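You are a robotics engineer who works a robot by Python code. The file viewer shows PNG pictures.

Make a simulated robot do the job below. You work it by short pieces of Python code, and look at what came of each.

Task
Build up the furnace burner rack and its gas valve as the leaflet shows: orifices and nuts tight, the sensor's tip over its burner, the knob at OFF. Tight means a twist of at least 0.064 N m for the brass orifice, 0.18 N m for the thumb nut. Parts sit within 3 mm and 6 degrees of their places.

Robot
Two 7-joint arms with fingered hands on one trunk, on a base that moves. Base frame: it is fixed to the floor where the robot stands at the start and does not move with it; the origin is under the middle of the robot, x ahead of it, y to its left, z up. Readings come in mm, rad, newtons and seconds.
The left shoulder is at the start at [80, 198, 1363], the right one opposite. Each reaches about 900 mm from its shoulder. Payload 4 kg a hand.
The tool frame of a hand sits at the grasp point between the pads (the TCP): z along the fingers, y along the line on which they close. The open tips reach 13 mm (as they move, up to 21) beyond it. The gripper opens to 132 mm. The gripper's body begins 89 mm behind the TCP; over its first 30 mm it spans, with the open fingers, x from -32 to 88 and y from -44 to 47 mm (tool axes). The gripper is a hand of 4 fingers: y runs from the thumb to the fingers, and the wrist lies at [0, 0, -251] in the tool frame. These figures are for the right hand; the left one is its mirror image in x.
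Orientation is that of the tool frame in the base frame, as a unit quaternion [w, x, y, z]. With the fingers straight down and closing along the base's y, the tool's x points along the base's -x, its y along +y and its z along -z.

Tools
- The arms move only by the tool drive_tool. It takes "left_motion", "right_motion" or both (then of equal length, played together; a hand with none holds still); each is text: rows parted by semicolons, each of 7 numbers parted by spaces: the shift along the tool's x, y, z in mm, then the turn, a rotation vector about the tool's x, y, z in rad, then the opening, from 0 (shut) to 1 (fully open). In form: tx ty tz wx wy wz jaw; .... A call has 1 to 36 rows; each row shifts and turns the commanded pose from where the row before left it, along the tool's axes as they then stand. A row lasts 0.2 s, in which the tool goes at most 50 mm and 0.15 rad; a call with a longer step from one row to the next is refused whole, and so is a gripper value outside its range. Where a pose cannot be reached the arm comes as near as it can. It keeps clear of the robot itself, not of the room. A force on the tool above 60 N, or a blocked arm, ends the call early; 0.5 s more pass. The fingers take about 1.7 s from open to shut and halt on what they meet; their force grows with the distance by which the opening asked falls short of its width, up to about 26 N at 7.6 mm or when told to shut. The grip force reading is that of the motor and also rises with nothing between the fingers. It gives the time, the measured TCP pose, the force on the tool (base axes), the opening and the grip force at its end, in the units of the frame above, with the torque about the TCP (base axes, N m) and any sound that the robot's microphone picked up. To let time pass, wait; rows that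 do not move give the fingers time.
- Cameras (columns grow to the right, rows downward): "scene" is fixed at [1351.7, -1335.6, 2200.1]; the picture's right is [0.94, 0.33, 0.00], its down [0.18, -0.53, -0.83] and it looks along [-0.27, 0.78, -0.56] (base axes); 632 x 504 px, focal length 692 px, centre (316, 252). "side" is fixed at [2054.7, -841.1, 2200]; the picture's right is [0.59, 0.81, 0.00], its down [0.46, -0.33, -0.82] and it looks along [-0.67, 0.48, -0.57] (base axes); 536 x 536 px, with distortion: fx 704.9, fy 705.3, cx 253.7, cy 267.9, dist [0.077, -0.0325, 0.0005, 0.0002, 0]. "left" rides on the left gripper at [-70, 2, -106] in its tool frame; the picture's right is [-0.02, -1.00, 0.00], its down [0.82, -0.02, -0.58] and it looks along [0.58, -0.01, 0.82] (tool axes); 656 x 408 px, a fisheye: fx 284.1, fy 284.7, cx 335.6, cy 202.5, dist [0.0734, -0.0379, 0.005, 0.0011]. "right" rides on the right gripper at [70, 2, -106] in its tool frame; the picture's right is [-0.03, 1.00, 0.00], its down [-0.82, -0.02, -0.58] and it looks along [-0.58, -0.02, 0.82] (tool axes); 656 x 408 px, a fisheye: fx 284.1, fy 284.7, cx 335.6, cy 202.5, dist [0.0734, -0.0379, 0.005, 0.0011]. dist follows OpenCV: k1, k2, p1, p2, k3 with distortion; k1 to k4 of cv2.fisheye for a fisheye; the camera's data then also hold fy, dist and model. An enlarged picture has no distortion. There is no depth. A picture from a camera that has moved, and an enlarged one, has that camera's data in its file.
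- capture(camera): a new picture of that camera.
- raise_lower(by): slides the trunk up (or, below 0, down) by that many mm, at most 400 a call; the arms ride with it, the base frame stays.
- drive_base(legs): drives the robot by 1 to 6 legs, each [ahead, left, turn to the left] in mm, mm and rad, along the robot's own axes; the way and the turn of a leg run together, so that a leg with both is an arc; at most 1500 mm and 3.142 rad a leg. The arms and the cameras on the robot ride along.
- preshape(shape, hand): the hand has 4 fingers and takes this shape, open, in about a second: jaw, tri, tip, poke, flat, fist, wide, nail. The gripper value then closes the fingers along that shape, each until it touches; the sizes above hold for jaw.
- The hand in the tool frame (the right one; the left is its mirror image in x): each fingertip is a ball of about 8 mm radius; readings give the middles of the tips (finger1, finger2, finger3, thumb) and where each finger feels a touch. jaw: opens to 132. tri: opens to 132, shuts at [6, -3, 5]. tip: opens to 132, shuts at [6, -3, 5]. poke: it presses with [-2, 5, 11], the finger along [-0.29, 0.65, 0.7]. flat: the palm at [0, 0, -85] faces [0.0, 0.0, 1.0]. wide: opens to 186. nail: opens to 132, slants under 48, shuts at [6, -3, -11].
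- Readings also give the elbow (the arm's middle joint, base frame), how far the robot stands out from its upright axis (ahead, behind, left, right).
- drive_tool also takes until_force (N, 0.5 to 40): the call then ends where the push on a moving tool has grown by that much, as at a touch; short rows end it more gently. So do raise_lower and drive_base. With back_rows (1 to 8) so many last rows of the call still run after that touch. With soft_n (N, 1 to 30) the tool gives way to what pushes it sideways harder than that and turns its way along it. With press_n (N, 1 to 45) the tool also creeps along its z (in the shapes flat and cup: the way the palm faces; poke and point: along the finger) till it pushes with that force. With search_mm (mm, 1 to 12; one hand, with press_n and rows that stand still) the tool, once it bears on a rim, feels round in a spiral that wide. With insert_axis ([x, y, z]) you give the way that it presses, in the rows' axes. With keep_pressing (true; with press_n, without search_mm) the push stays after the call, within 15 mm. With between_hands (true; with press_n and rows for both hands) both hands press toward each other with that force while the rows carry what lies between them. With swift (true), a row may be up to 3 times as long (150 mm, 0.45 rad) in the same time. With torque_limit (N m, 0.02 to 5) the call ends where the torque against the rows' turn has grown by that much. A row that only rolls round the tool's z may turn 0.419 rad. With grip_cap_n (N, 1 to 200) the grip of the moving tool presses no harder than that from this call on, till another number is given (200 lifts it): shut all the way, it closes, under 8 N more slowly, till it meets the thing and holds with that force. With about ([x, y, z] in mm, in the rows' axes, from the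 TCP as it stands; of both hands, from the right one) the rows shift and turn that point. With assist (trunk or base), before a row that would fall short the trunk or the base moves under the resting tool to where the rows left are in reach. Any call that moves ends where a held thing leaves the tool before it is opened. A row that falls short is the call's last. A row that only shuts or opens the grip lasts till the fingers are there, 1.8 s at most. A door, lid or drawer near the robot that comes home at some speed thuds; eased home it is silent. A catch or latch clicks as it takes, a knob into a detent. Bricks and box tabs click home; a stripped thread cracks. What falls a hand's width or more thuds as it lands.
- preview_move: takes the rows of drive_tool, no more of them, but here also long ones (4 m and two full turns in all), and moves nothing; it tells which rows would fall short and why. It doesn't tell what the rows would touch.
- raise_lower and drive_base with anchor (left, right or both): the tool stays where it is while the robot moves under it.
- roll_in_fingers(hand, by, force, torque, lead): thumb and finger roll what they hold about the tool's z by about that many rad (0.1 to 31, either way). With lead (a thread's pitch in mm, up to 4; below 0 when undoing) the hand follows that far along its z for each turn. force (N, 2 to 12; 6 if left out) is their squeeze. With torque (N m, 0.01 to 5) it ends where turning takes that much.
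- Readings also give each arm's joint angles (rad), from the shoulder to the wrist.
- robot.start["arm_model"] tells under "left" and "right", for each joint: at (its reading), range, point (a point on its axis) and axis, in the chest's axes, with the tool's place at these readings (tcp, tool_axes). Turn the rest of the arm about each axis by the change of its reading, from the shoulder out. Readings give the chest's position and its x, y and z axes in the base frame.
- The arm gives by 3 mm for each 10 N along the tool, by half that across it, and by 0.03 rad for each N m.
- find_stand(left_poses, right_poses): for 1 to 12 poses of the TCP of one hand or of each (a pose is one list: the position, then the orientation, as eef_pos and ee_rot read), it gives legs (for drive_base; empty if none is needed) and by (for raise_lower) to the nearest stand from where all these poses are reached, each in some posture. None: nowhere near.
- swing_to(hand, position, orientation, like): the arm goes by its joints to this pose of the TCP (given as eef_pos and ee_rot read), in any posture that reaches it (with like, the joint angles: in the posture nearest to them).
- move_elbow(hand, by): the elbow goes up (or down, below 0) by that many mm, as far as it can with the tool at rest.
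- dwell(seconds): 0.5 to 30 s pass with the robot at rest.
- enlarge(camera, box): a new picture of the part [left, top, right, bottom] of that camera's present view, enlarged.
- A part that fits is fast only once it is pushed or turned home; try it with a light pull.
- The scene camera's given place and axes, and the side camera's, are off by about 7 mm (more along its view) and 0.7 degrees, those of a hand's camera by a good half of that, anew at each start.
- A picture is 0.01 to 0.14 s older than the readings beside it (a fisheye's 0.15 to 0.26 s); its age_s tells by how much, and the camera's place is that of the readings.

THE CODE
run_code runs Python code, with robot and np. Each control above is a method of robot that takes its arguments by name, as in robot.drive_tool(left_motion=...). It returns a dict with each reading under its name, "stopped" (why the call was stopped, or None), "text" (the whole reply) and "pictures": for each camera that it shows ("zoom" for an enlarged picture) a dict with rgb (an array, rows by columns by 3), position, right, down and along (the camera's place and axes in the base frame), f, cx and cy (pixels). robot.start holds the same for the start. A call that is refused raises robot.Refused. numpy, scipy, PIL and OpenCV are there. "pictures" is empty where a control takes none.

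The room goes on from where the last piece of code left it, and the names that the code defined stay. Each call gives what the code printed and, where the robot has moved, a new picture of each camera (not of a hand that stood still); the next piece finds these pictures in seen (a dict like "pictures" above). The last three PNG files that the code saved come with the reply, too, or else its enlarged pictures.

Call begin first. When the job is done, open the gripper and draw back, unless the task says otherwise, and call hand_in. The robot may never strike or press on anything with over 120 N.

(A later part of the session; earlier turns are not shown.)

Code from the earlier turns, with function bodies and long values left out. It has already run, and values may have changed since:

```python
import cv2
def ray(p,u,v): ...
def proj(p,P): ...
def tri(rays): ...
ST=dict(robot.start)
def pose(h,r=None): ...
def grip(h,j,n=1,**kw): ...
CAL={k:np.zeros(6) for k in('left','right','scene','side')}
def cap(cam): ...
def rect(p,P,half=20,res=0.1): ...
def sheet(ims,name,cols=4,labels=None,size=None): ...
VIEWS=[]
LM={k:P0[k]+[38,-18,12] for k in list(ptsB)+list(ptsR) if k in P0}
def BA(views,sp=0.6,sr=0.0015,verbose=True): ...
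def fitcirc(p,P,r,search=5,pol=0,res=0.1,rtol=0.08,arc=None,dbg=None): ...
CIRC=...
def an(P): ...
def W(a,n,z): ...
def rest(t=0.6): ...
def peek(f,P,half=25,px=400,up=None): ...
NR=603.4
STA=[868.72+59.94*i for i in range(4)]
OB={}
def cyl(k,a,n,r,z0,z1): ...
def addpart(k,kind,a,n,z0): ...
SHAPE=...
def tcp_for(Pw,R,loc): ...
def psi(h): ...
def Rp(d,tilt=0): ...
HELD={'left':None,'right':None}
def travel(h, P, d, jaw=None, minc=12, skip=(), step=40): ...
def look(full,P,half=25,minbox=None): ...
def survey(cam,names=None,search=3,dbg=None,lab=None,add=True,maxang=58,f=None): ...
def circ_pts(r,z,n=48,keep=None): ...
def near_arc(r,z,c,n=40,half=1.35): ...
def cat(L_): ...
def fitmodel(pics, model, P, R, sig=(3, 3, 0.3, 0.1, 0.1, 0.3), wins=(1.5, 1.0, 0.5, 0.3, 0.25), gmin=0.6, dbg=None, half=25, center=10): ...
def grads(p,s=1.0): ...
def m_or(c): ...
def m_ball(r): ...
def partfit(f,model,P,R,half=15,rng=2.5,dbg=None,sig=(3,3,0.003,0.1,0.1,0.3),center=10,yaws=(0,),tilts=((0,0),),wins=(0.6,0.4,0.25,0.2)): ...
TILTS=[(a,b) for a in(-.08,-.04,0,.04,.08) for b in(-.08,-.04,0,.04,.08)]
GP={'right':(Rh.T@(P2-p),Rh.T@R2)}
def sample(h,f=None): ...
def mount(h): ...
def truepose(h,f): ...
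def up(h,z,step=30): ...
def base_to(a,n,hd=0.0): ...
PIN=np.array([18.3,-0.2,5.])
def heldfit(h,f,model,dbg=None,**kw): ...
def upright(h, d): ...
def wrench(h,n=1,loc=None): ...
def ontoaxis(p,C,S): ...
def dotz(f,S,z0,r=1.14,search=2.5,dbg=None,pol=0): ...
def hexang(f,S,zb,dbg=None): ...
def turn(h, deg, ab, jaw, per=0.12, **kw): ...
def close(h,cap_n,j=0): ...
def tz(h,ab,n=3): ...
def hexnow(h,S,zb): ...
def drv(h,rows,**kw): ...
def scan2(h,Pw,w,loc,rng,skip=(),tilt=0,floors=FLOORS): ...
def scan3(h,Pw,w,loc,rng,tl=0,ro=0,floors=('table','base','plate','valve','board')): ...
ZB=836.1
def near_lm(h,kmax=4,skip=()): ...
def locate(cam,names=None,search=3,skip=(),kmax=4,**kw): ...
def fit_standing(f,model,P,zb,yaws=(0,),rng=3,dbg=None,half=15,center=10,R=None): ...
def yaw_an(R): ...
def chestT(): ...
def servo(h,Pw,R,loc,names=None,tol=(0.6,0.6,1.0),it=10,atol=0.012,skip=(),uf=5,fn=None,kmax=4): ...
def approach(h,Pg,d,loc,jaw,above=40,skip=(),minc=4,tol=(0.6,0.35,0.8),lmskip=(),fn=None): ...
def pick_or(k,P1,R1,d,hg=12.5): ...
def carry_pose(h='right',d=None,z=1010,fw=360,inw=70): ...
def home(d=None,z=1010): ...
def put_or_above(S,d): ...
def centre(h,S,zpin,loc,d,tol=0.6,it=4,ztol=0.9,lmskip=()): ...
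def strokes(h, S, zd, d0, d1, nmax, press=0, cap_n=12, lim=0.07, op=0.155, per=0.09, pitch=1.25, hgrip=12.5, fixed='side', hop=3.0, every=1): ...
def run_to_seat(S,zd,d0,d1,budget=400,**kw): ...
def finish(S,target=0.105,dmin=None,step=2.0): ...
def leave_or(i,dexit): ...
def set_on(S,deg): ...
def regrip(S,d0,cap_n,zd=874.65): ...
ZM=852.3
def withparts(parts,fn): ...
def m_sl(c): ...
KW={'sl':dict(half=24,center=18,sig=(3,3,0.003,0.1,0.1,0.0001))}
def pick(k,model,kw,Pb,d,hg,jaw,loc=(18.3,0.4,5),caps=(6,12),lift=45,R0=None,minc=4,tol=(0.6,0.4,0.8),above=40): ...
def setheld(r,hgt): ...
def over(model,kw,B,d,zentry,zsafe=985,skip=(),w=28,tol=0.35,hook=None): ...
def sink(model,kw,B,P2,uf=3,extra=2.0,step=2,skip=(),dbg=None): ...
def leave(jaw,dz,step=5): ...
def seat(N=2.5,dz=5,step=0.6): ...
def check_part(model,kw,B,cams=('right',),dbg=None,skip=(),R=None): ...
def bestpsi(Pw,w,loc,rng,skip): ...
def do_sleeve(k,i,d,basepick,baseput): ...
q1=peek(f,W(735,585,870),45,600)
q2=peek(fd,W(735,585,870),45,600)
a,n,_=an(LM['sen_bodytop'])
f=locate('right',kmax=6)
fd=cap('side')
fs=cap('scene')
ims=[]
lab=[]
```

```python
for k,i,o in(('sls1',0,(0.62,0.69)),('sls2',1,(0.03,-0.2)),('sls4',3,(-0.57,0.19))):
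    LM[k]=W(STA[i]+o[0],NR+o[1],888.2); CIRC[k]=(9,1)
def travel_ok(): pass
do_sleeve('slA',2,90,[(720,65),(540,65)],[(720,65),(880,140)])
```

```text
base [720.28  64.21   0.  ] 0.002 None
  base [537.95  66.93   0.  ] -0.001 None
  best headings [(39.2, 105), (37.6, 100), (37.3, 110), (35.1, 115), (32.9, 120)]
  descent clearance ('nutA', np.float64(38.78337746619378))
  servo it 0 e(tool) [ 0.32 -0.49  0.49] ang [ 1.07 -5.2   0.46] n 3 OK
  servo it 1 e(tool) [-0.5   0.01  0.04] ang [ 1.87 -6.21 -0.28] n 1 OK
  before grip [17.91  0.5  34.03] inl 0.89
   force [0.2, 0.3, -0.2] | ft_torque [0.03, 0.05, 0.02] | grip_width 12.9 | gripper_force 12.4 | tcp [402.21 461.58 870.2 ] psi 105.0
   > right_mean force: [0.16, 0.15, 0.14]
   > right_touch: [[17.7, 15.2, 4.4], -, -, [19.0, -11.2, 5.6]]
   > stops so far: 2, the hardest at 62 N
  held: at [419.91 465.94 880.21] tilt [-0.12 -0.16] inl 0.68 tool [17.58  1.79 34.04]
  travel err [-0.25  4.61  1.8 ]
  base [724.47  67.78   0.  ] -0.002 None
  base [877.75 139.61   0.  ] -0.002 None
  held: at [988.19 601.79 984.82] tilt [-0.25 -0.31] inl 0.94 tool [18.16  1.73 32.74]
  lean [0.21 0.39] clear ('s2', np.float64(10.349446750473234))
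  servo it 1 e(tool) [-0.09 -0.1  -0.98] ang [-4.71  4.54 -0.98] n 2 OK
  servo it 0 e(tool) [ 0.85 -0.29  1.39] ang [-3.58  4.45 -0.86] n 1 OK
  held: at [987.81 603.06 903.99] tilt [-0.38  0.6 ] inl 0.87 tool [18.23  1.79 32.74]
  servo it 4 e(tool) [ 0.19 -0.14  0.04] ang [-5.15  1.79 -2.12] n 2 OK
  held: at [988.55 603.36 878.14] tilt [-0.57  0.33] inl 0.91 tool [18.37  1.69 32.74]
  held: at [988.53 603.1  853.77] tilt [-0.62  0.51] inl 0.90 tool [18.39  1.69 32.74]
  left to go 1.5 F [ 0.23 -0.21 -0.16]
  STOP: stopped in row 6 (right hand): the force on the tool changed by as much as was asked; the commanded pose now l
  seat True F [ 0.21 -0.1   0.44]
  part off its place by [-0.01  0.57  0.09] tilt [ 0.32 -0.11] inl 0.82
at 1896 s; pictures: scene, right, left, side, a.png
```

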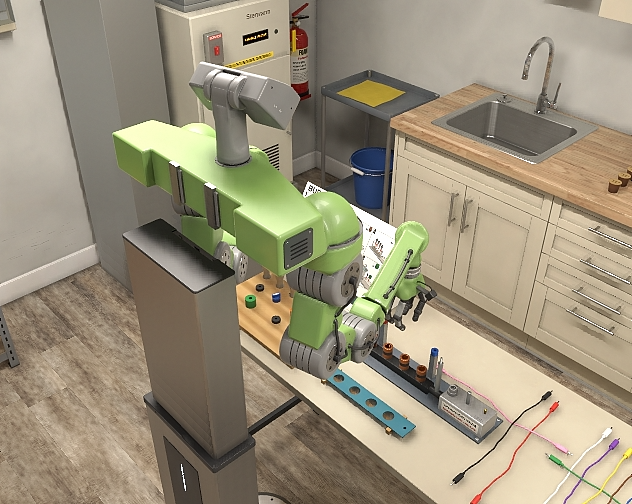

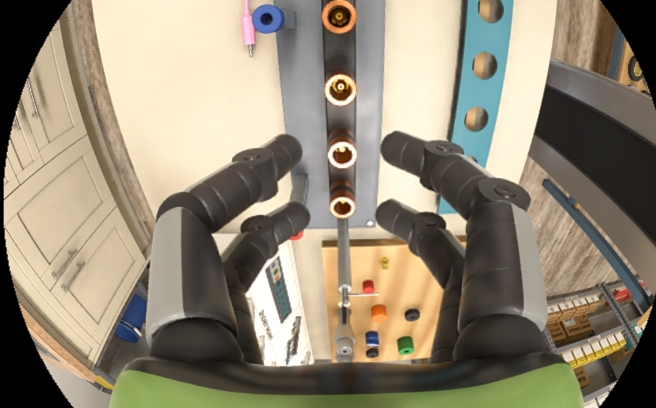

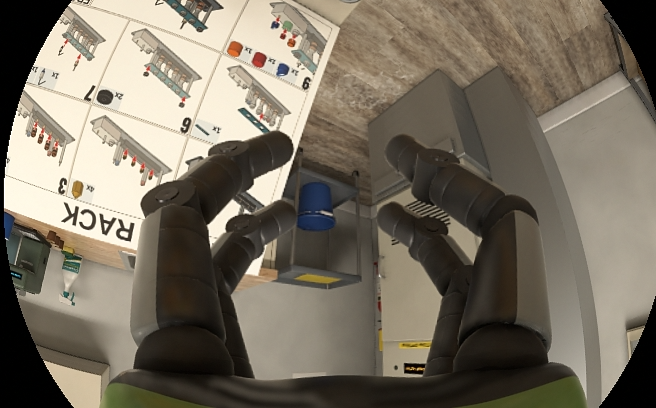

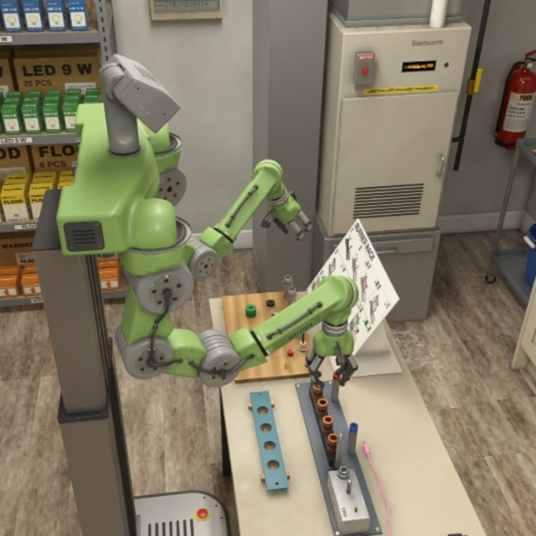

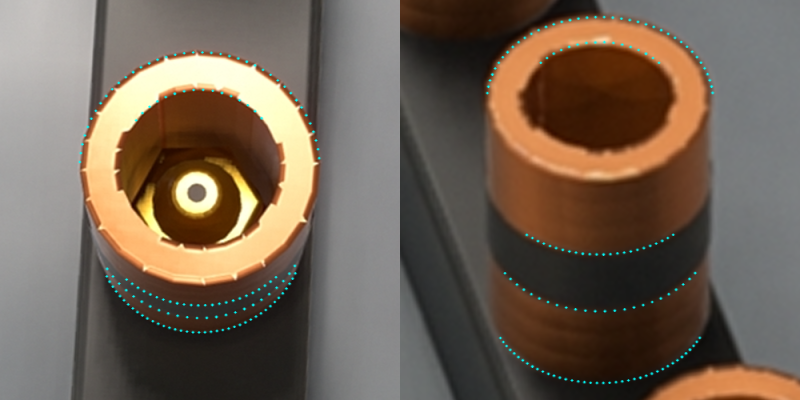

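```python
LM['sls3']=W(STA[2]+0.15,NR+0.5,888.2); CIRC['sls3']=(9,1)
for i in range(4): LM['plH%d'%(i+1)]=W(833.9+54.9+59.94*i,453.57,837.9); CIRC['plH%d'%(i+1)]=(15,0)
LM['postL']=W(813.8,NR,968); LM['postR']=W(1103.5,NR,968); LM['reg']=W(1149.6,NR,898); LM['stem']=W(1197.5,NR,915.5); LM['shaft']=W(1247.5,607.4,890)
CIRC.update(postL=(2.02,0),postR=(2.02,0),reg=(6.9,0),stem=(3.2,0),boltFL=(3.8,0),boltFR=(3.8,0),boltBL=(3.8,0),boltBR=(3.8,0))
for v in VIEWS[:2]:
    for k in('postL','postR','reg','stem','shaft','boltFL','boltFR'): v['obs'].pop(k,None)
grip('right',0.9); NEW=[]; ims=[];lab=[]
RK=['sls1','sls2','sls3','sls4','postL','postR','redS','blueS','plL','plR','plH1','plH4','reg','stem','boltFL','boltFR','boltBL','boltBR']
def sv2(names):
    vis=set(near_lm('right',99)); v=survey('right',[k for k in names if k in vis],search=2.5,dbg=ims,lab=lab,add=False); NEW.append(v); print({k:round(float(r),2) for k,r in v['rad'].items()})
for (a,n,z,d) in [(900,560,1030,180),(880,560,1030,0),(1020,560,1030,0)]:
    travel('right',W(a,n,z),d); rest(); sv2(RK)
base_to(1050,140)
for (a,n,z,d) in [(1190,560,1020,0),(1130,580,1020,90),(1130,550,1020,180)]:
    travel('right',W(a,n,z),d); rest(); sv2(RK)
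keep=[i for i,l in enumerate(lab) if l[:3] in('pos','reg','ste','bol','plH')]
sheet([ims[i] for i in keep],'a.png',10,[lab[i][:8] for i in keep],size=140)
```

```text
travel err [ 1.68  2.21 -1.9 ]
{'sls1': 9.11, 'sls2': 9.14, 'sls3': 9.09, 'sls4': 9.2, 'postL': 1.98, 'blueS': 4.05, 'plL': 3.89, 'plH1': 15.04, 'plH4': 15.07, 'boltFL': 3.94}
{'sls1': 8.95, 'sls2': 8.91, 'sls3': 8.9, 'postL': 1.96, 'postR': 1.97, 'redS': 5.52, 'plR': 4.0, 'plH4': 15.25, 'reg': 6.83, 'boltFL': 3.92, 'boltBL': 3.96}
  travel err [ 0.74  0.09 -3.5 ]
{'sls2': 8.92, 'sls3': 8.96, 'sls4': 8.93, 'postL': 1.96, 'postR': 1.96, 'blueS': 4.03, 'boltFL': 3.9, 'boltFR': 3.9}
  base [1054.72  135.19    0.  ] 0.002 None
{'sls1': 8.67, 'sls2': 8.81, 'redS': 5.4, 'reg': 7.12, 'boltFR': 3.95, 'boltBL': 4.01}
{'sls1': 8.75, 'sls2': 8.78, 'sls3': 8.77, 'sls4': 8.96, 'postR': 1.97, 'redS': 5.43, 'blueS': 4.01, 'plL': 3.83, 'plR': 3.87, 'plH1': 14.93, 'plH4': 14.99, 'reg': 7.18, 'stem': 3.4, 'boltFL': 3.9}
{'sls1': 8.78, 'sls2': 8.84, 'sls3': 9.09, 'sls4': 9.11, 'postR': 1.99, 'plR': 3.88, 'plH4': 15.04, 'reg': 7.15}
at 1919 s; pictures: scene, right, left, side, a.png
```

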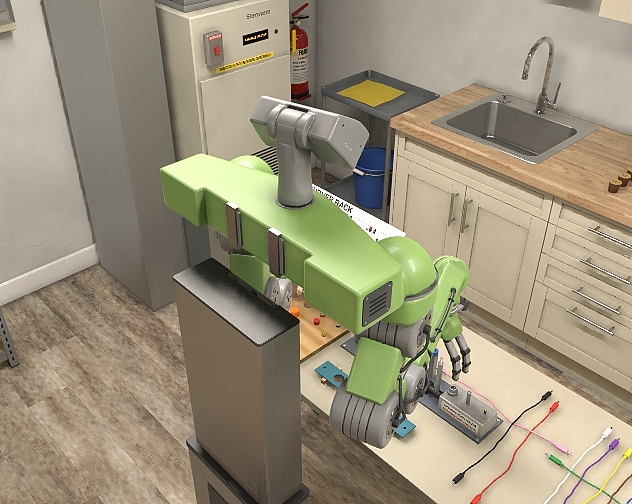

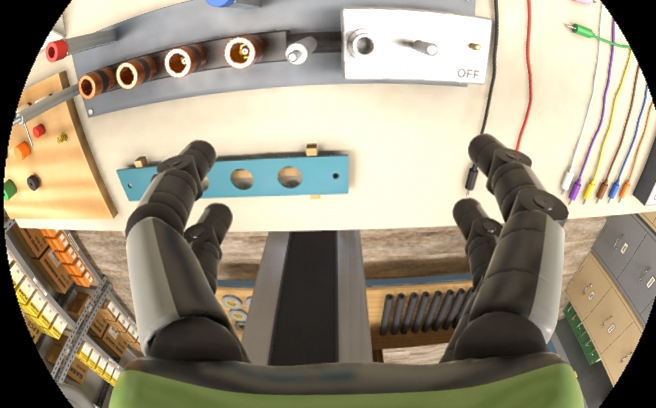

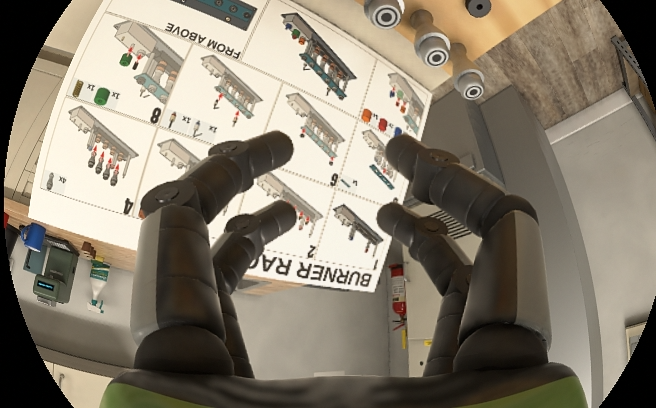

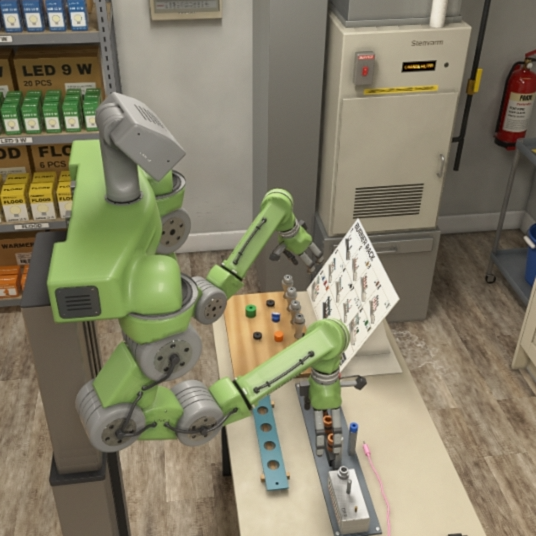

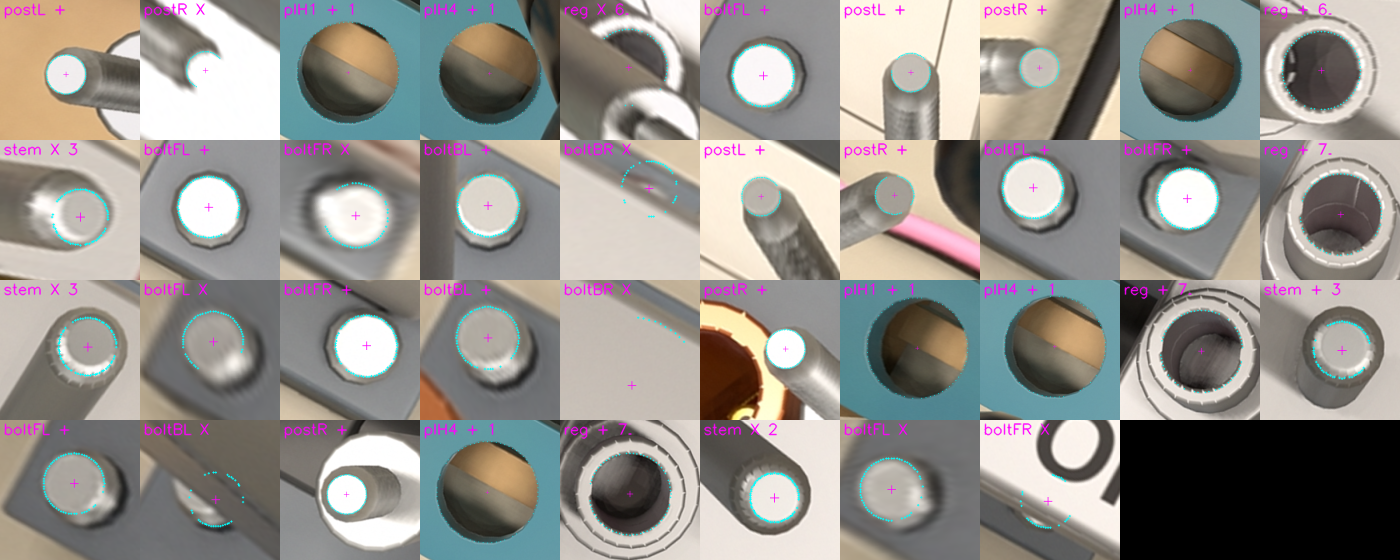

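```python
for v in NEW: v['obs'].pop('stem',None)
CIRC.pop('stem'); CIRC.pop('boltBR'); CIRC['reg']=(7.05,0)
for k in('boltFL','boltFR','boltBL'): CIRC[k]=(3.92,0)
CIRC['postL']=CIRC['postR']=(1.98,0)
VIEWS+=NEW; keepLM={k:LM[k].copy() for k in LM}
s,D=BA(VIEWS,verbose=False)
for j in range(len(VIEWS)-len(NEW),len(VIEWS)): print(j,'rms %.2f'%np.sqrt(np.mean(D[j][1]**2)),D[j][0][int(np.argmax(D[j][1]))],'%.2f'%D[j][1].max())
for k in RK+['st1','st4','bur1','bur4','green']: print(k,an(LM[k]),an(LM[k]-keepLM[k]))
print({c:CAL[c]*[1,1,1,1e3,1e3,1e3] for c in CAL})
travel('right',W(1230,560,980),180); rest(); f=locate('right',kmax=5); ims=[peek(f,LM['shaft']-[0,0,5],12,400)['rgb'],peek(f,LM['stem']-[0,0,15],24,400)['rgb'],peek(f,LM['reg']-[0,0,10],22,400)['rgb']]; V1=[look(f,LM[k],22) for k in('shaft','stem','reg')]
travel('right',W(1220,590,980),0); rest(); f=locate('right',kmax=5); ims+=[peek(f,LM['shaft']-[0,0,5],12,400)['rgb'],peek(f,LM['stem']-[0,0,15],24,400)['rgb'],peek(f,LM['reg']-[0,0,10],22,400)['rgb']]; V2=[look(f,LM[k],22) for k in('shaft','stem','reg')]
sheet(ims,'a.png',3)
```

```text
25 rms 0.08 sls2 0.17
26 rms 0.05 reg 0.09
27 rms 0.04 boltFL 0.06
28 rms 0.06 sls2 0.10
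29 rms 0.04 reg 0.06
30 rms 0.09 sls3 0.15
sls1 [869.47 604.06 888.54] [ 0.13 -0.03  0.34]
sls2 [928.74 603.3  888.56] [0.05 0.1  0.36]
sls3 [988.49 603.94 888.41] [-0.26  0.04  0.21]
sls4 [1047.8   603.91  888.18] [-0.17  0.32 -0.02]
postL [813.96 603.35 967.54] [ 0.16 -0.05 -0.46]
postR [1103.43  603.66  967.32] [-0.07  0.26 -0.68]
redS [868.73 651.39 924.39] [-0.09  0.08  0.37]
blueS [1048.46  651.52  924.43] [-0.05  0.19  0.38]
plL [833.94 453.66 838.23] [0.02 0.04 0.32]
plR [1123.43  453.83  838.1 ] [0.17 0.16 0.24]
plH1 [888.83 453.66 838.18] [0.03 0.09 0.28]
plH4 [1068.58  453.84  838.31] [-0.04  0.27  0.41]
reg [1150.33  603.57  896.2 ] [ 0.73  0.17 -1.8 ]
stem [1197.5  603.4  915.5] [0. 0. 0.]
boltFL [798.89 566.39 828.33] [ 0.38 -0.08  1.85]
boltFR [1263.34  566.66  828.4 ] [0.29 0.06 1.29]
boltBL [798.81 657.09 828.35] [ 0.31 -0.91  2.35]
boltBR [1264.  658.  826.] [0. 0. 0.]
st1 [868.74 603.5  859.4 ] [-0.04  0.08  0.39]
st4 [1048.48  603.63  859.51] [0.   0.19 0.33]
bur1 [404.26 603.27 914.08] [-0.08 -0.16  0.4 ]
bur4 [602.03 603.35 914.24] [-0.09 -0.06  0.38]
green [482.22 475.23 864.37] [-0.03 -0.12  0.36]
{'left': array([-1.42, -0.25,  0.35,  0.8 , -2.19,  6.21]), 'right': array([-2.94,  0.87, -2.46,  3.4 , -3.86,  0.81]), 'scene': array([  1.42,  -1.16,  14.25, -17.77,  16.69,   8.29]), 'side': array([-3.93, -5.04,  8.08,  0.88,  8.27,  3.86])}
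  locate right [ 0.8  -0.3  -0.79 -0.04 -0.66  0.06] {'postR': 0.01, 'reg': 0.04, 'plR': 0.01}
  locate right [-0.43  0.38 -0.4   0.34  0.56 -0.09] {'reg': 0.14, 'boltFR': 0.02, 'sls4': 0.15, 'sls3': 0.06, 'boltBL': 0.1}
at 1926 s; pictures: scene, right, side, a.png
```

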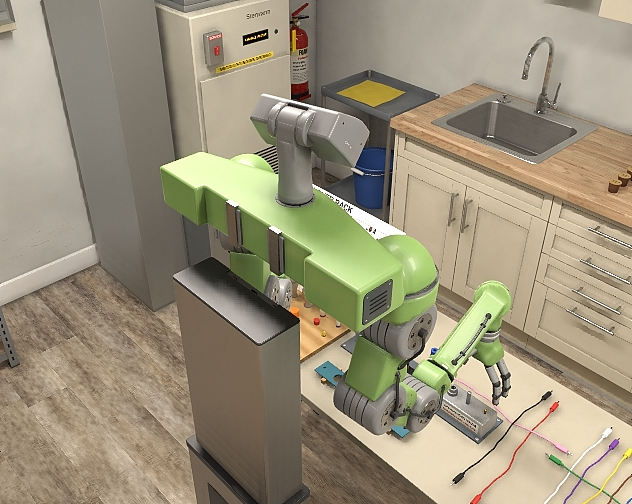

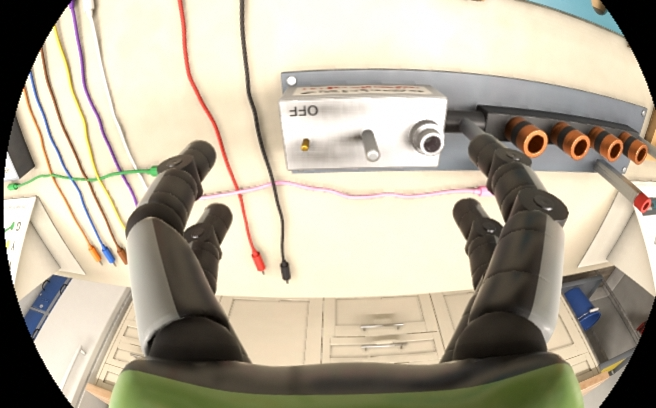

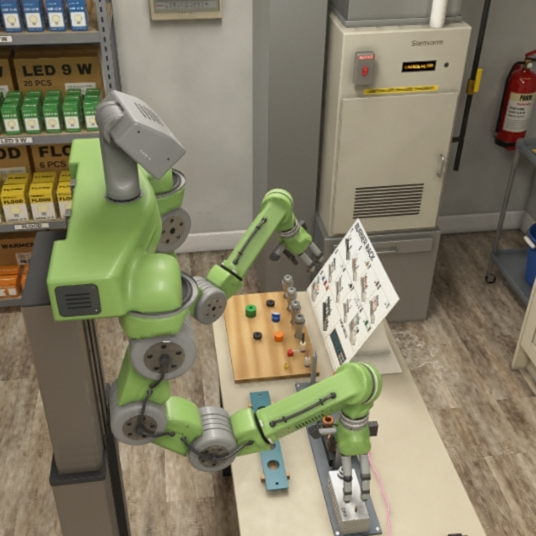

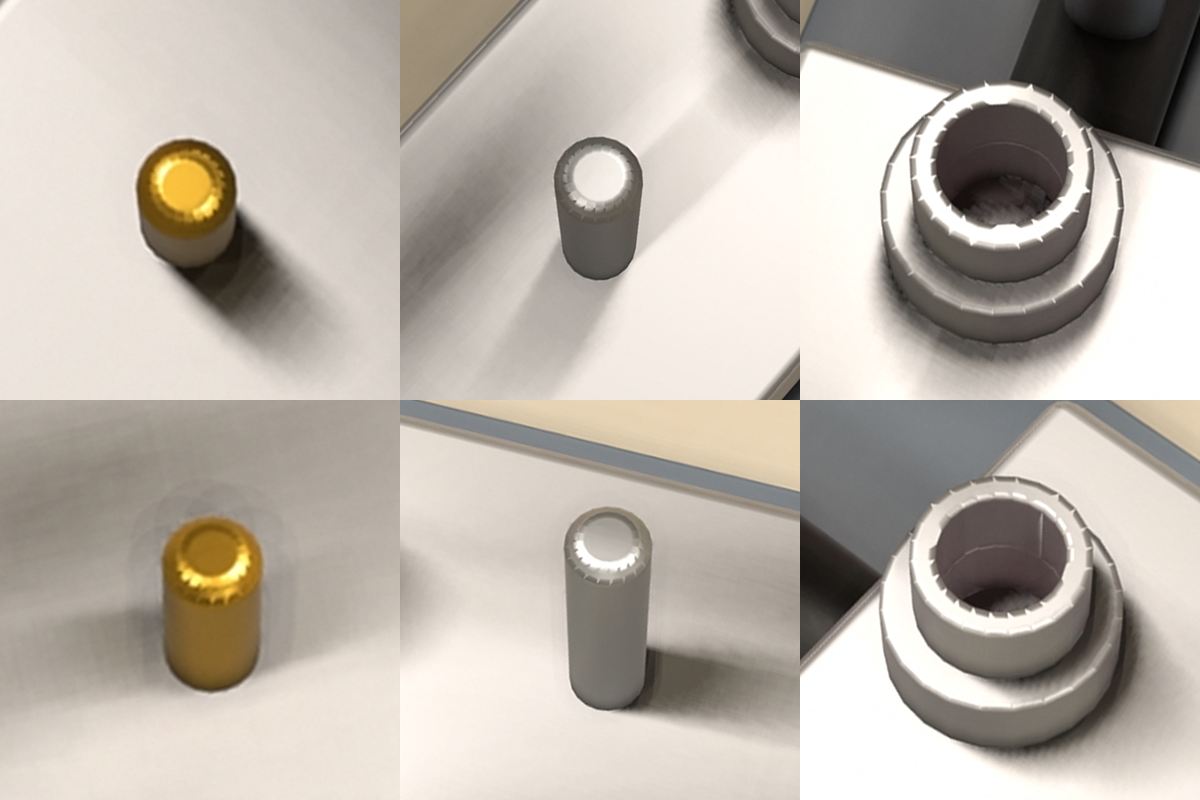

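```python
ZB=836.45; ZM=852.6
ims=[]
for j,(k,r_) in enumerate((('shaft',1.6),('stem',2.85))):
    rays=[]
    for V in(V1,V2):
        o=fitcirc(V[j],LM[k],r_,2.5,0,res=0.05,rtol=0.1,dbg=ims); d=o['C']-V[j]['position']; rays.append((V[j]['position'],d/np.linalg.norm(d))); print(k,o['r'],o['frac'],o['rms'])
    P,e=tri(rays); print(k,an(P),e); LM[k]=P
for j,(k,r_) in enumerate((('shaft',3),('stem',5),('reg',13.4))):
    V=V2[j]; C=np.r_[LM[k][:2],878]
    P,R,inl=fitmodel([V],lambda c:near_arc(r_,0,c,30,1.1),C,np.eye(3),sig=(.01,.01,3,1e-4,1e-4,1e-4),wins=(1.2,0.8,0.4,0.3),dbg=ims,half=16,center=0); print(k,'base z',P[2],inl)
sheet(ims,'a.png',4,size=300)
home(0,z=1030); base_to(720,135); grip('right',0.26)
travel('right',tcp_for(LM['bur4']+[0,0,60],Rp(0),PIN),0); rest(); f=locate('right'); fd=cap('side'); fs=cap('scene')
qs=[peek(ff,LM['bur4']-[0,0,40],50,600) for ff in(f,fd)]+[peek(f,LM['bur2']-[0,0,40],50,600)]; sheet([q['rgb'] for q in qs],'b.png')
```

```text
shaft 1.6323246424491036 0.9444444444444444 0.12665062190097945
shaft 1.9476964353528545 0.6666666666666666 0.10208730386476533
shaft [1248.33  608.    890.84] [0.03 0.03]
stem 3.0297222222222233 1.0 0.15650490718263635
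stem 2.813799708554468 0.8611111111111112 0.0465571416374502
stem [1198.16  603.84  916.11] [0.28 0.28]
shaft base z 876.227400087047 1.0
stem base z 875.9359549191506 0.9333333333333333
reg base z 876.6286035114366 0.8333333333333334
  travel err [2.65 1.87 0.5 ]
  base [709.09 136.62   0.  ] -0.008 None
  locate right [-0.07  0.44  0.46 -0.57 -1.23  0.23] {'bur4': 0.09, 'bur3': 0.05, 'bur2': 0.07, 'postL': 0.11}
at 1936 s; pictures: scene, right, left, side, a.png, b.png
```

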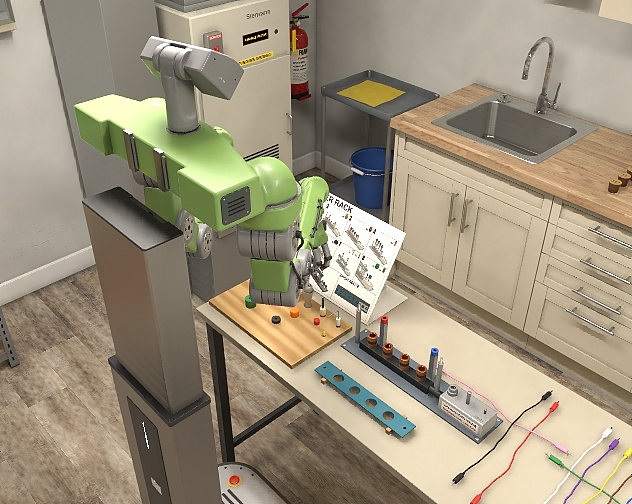

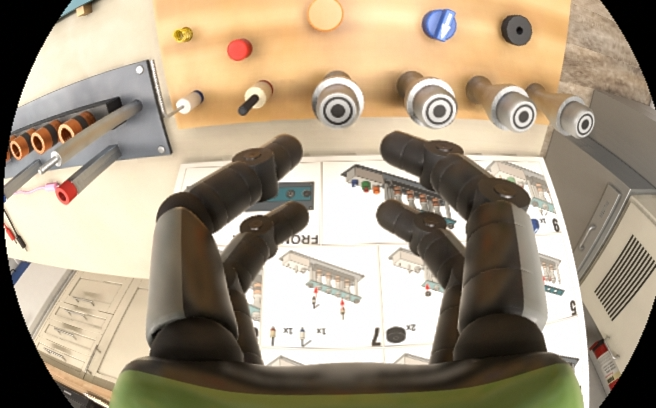

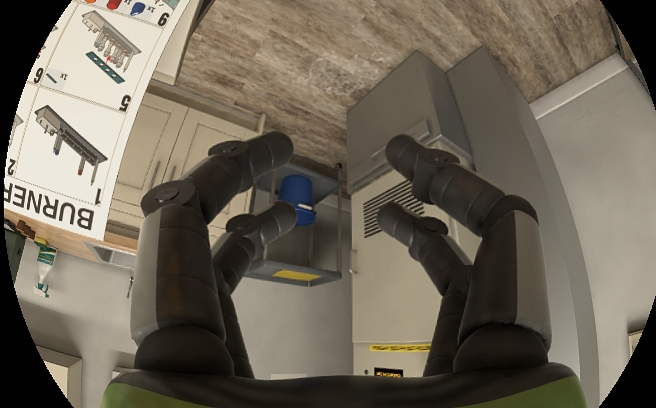

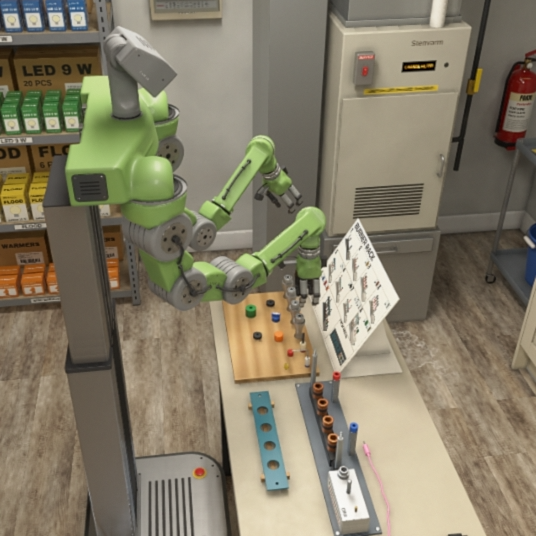

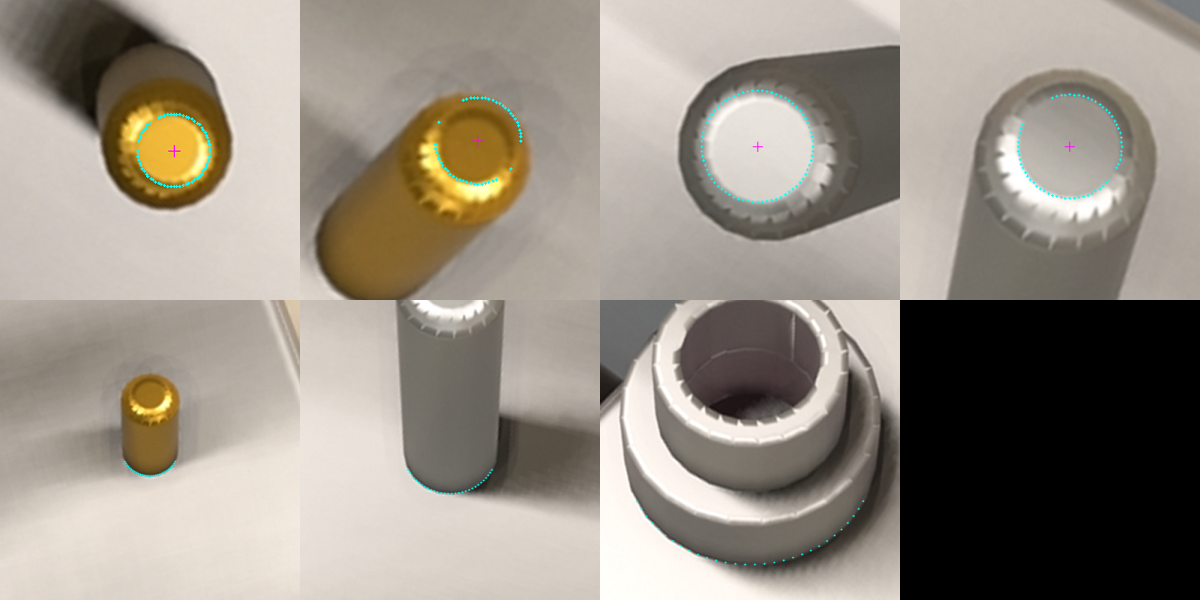

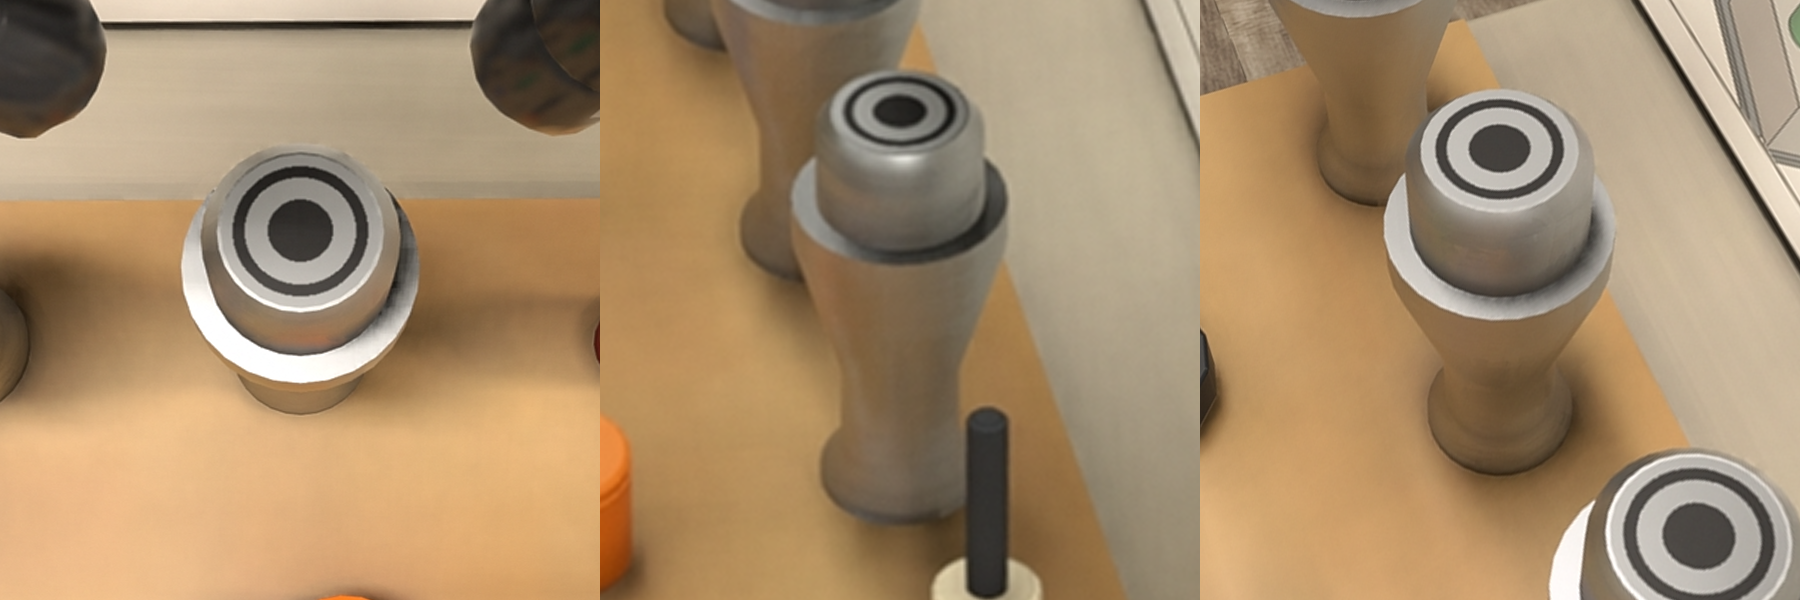

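```python
ZV=876.3; LM['shaft']=W(1248.3,607.7,890.4); LM['stem']=W(1198.3,603.7,916.1)
OB['valve']=[('b',1128,1268,574,632,800,ZV)]
zs=[look(f,LM[k]-[0,0,40],50) for k in('bur4','bur2')]
for z_,k in zip(zs,('bur4','bur2')):
    print([round(fitcirc(z_,LM[k],r_,0.6,pl,rtol=0.08)['r'],2) for r_,pl in((4.47,1),(7.6,-1),(9.3,1))])
    for r_,z0,hf in((18,59.5,1.2),(13,0.5,0.6)):
        P,R,inl=fitmodel([z_],lambda c:near_arc(r_,0,c,30,hf),np.r_[LM[k][:2],ZB+z0],np.eye(3),sig=(.001,.001,3,1e-5,1e-5,1e-5),wins=(1.2,0.8,0.4,0.3),center=0); print(k,r_,'z',P[2]-ZB,inl)
SHAPE['bur']=[(13,0,35),(18,35,59.5),(14,59.5,78)]
for i in range(4): k='bur%d'%(i+1); a,n,_=an(LM[k]); addpart(k,'bur',a,n,ZB)
for k in('bur4','bur1'): print(k); bestpsi(np.r_[LM[k][:2],ZB+68.5],36,PIN,range(-180,180,5),[k])
ZS=888.45
print('1'); bestpsi(W(STA[0],NR,ZS+68.5),35,PIN,range(-180,180,5),['s1'])
print('4'); bestpsi(W(STA[3],NR,ZS+68.5),35,PIN,range(-180,180,5),['s4'])
print('2 after 1'); withparts([('b1','bur',STA[0],NR,ZS),('b4','bur',STA[3],NR,ZS)],lambda:bestpsi(W(STA[1],NR,ZS+68.5),35,PIN,range(-180,180,5),['s2']))
print('3 last'); withparts([('b%d'%(i+1),'bur',STA[i],NR,ZS) for i in(0,1,3)],lambda:bestpsi(W(STA[2],NR,ZS+68.5),35,PIN,range(-180,180,5),['s3']))
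```

```text
[np.float64(4.45), np.float64(7.69), np.float64(9.29)]
bur4 18 z 60.26005983924949 0.9
bur4 13 z -3.34938575383444 0.9333333333333333
[np.float64(4.45), np.float64(7.7), np.float64(9.28)]
bur2 18 z 59.667996252431294 0.9666666666666667
bur2 13 z -1.2612015157319547 1.0
bur4
  best headings [(29.0, -90), (26.2, -95), (25.3, -85), (22.6, -100), (21.9, -80)]
bur1
  best headings [(45.9, 90), (43.9, 95), (43.8, 85), (41.8, 100), (41.7, 80)]
1
  best headings [(30.8, -125), (29.9, -120), (29.0, -115), (28.7, -130), (28.3, -110)]
4
  best headings [(31.0, 125), (30.0, 120), (29.4, 130), (29.2, 115), (28.5, 110)]
2 after 1
  best headings [(40.2, -90), (38.3, -85), (38.2, -95), (36.2, -80), (36.1, -100)]
3 last
  best headings [(10.9, 90), (10.9, -90), (7.9, 85), (7.9, -95), (7.7, 95)]
at 1936 s; pictures: 5223_zoom.png, 5224_zoom.png
```

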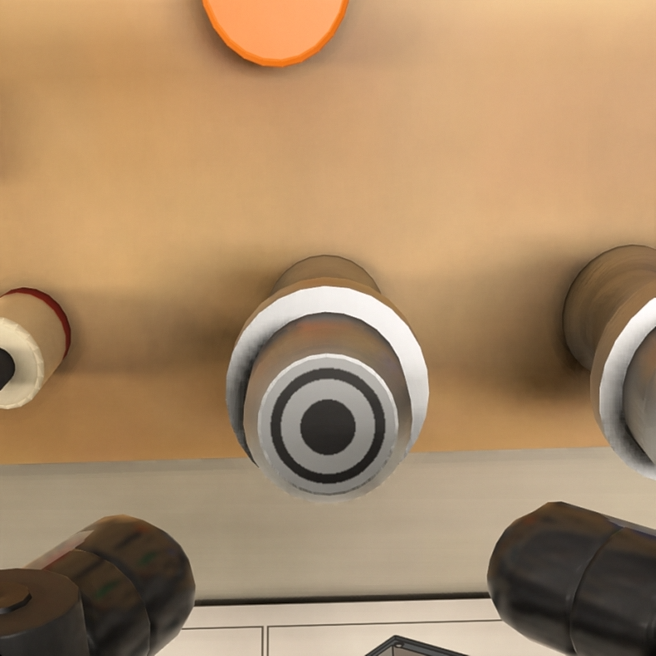

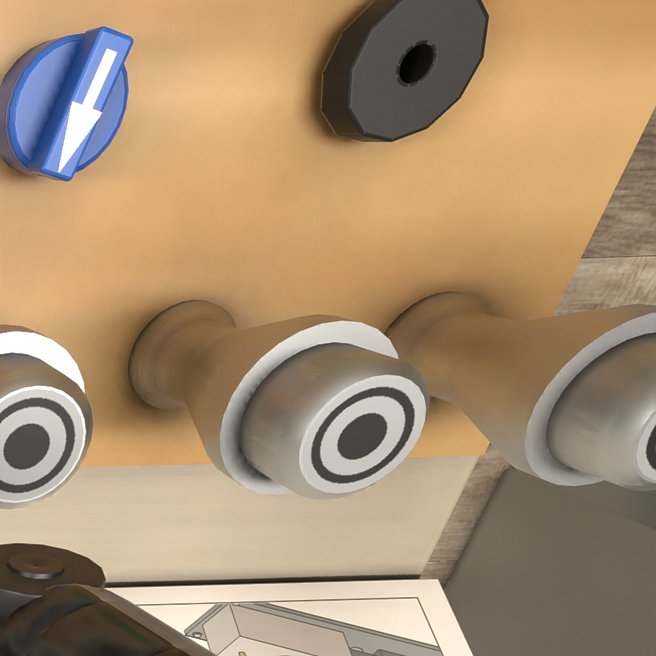

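```python
def m_bur(c): return cat([circ_pts(4.46,77.75,24),circ_pts(7.7,77.75,30),circ_pts(9.29,77.75,36),near_arc(18,59.8,c,30,0.9),near_arc(13.7,0,c,30,0.6)])
KW['bur']=dict(half=32,center=62,sig=(3,3,0.003,0.1,0.1,0.0001))
def setheld_bur():
    g=GP['right'][0]; HELD['right']=np.array([[g[0],g[1],g[2]-z,r] for z,r in[(-5,9),(3,13.7),(12,12),(25,12),(38,15),(50,18),(56,18),(68,14)]])
home(90,z=1030); base_to(720,65); base_to(440,65)
k='bur1'; P=np.r_[LM[k][:2],ZB]
travel('right',tcp_for(P+[0,0,150],Rp(90),PIN),90,jaw=0.275)
TILTS_B=[(a,b) for a in(-.04,-.02,0,.02,.04) for b in(-.04,-.02,0,.02,.04)]; TILTS0=TILTS; TILTS=TILTS_B
ims=pick(k,m_bur,KW['bur'],P,90,68.5,0.275,lift=40,caps=(6,14))
p,Rh=pose('right'); C=p+Rh@GP['right'][0]
qs=[peek(cap(c),C+[0,0,5],30,500) for c in('side','scene')]
for q in qs:
    im=q['rgb'].copy()
    for r_,z_ in((13.7,0),(8.5,-12)):
        for u,v in proj(q,C+near_arc(r_,z_,q['position']-C,15)[0]): cv2.circle(im,(int(u),int(v)),1,(0,255,255),-1)
    ims.append(im)
sheet(ims,'a.png',2)
```

```text
base [722.46  65.64   0.  ] 0.006 None
  base [443.41  66.25   0.  ] 0.002 None
  travel err [-2.89  0.78 -0.75]
  descent clearance ('bur2', np.float64(45.884313649649854))
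  servo it 1 e(tool) [-0.37 -0.39  0.89] ang [ 0.42 -6.8  -0.56] n 2 OK
  servo it 2 e(tool) [-0.19  0.28 -0.28] ang [-1.09 -5.13 -0.89] n 2 OK
  before grip [18.34  0.61 73.22] inl 1.00
   force [-0.5, -0.5, 0.2] | ft_torque [0.0, 0.0, -0.02] | grip_width 14.6 | gripper_force 14.0 | tcp [385.95 602.35 908.3 ] psi 89.9
   > right_mean force: [0.14, -0.32, 0.24]
   > right_touch: [[17.4, 15.8, 7.3], -, -, [17.9, -12.6, 5.5]]
   > stops so far: 2, the hardest at 62 N
  held: at [403.7  603.2  875.47] tilt [-0.12 -0.65] inl 1.00 tool [18.27  0.38 73.21]
at 1958 s; pictures: scene, right, left, side, a.png
```

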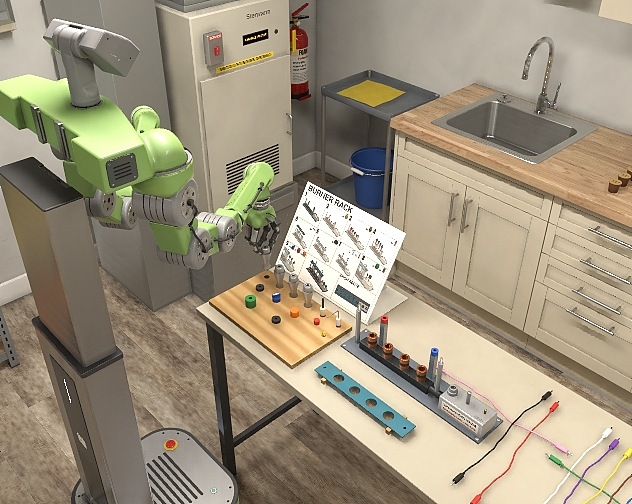

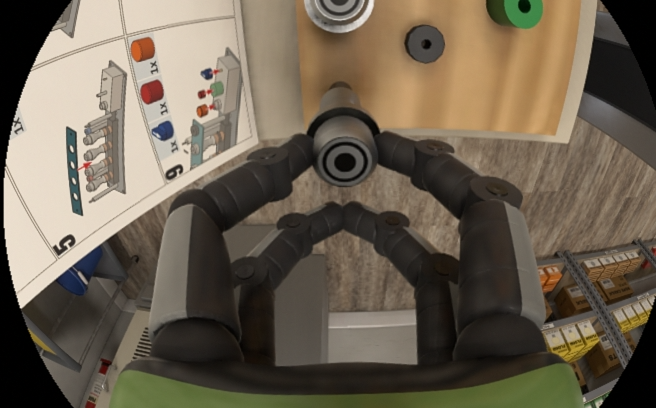

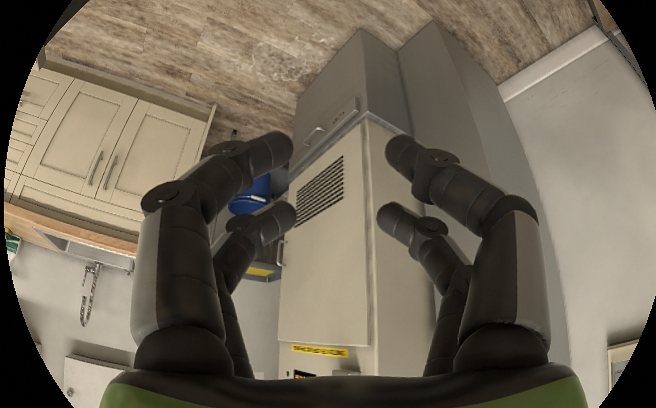

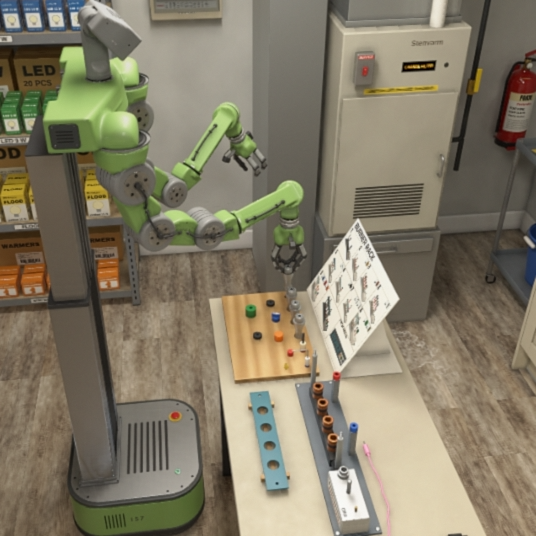

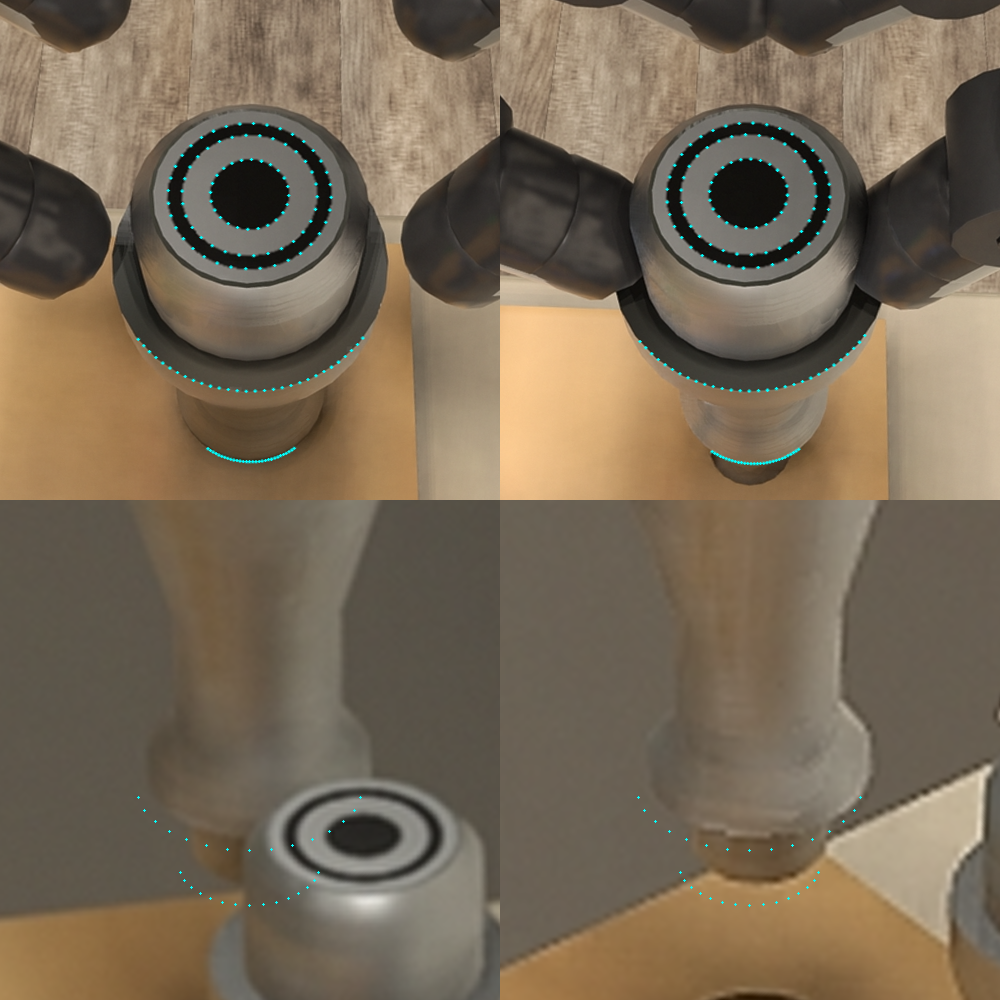

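```python
GP['right'][0][2]-=1.3; setheld_bur()
def carry_bur(bases,i,d):
    h='right'; up(h,1005); p,R=pose(h); a,n,z=an(p); travel(h,W(a,520,1010),psi(h)); home(180 if d>150 else 120,z=1015)
    for b in bases: base_to(*b)
    travel(h,tcp_for(W(STA[i],535,935),Rp(d),GP[h][0]),d)
def put_bur(i,d):
    k='sls%d'%(i+1); B=np.r_[LM[k][:2],ZS]
    f,P2,ims=over(m_bur,KW['bur'],B,d,ZS+12,zsafe=932,skip=[k,'s%d'%(i+1)],w=32)
    return B,f,P2,ims
carry_bur([(720,65),(880,140)],0,225)
B,f,P2,ims=put_bur(0,225)
ims+=[peek(cap(c),B+[0,0,10],30,500)['rgb'] for c in('side','scene')]; sheet(ims,'a.png'); print(ST['right_joint angles'])
```

```text
base [717.25  64.94   0.  ] -0.001 None
  base [878.78 142.92   0.  ] -0.002 None
  held: at [867.64 604.98 933.62] tilt [ 0.92 -0.11] inl 0.81 tool [18.91  0.69 71.91]
  lean [-0.74  0.1 ] clear ('postL', np.float64(26.610315784847295))
  servo it 1 e(tool) [ 0.19  0.38 -0.52] ang [-0.66 -2.07 -2.27] n 4 OK
  servo it 0 e(tool) [ 0.13 -0.18  1.3 ] ang [-1.2  -1.81 -1.55] n 4 OK
  held: at [869.62 604.04 929.75] tilt [ 0.15 -0.03] inl 0.82 tool [18.91  0.61 71.91]
  servo it 2 e(tool) [-0.28 -0.23  0.47] ang [-3.57 -3.07 -0.94] n 3 OK
  held: at [869.53 604.52 904.42] tilt [ 0.02 -0.39] inl 0.89 tool [18.91  0.75 71.92]
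[-0.494, -0.293, 1.3, 0.803, 2.306, 2.276, -2.691]
at 1977 s; pictures: scene, right, left, side, a.png
```

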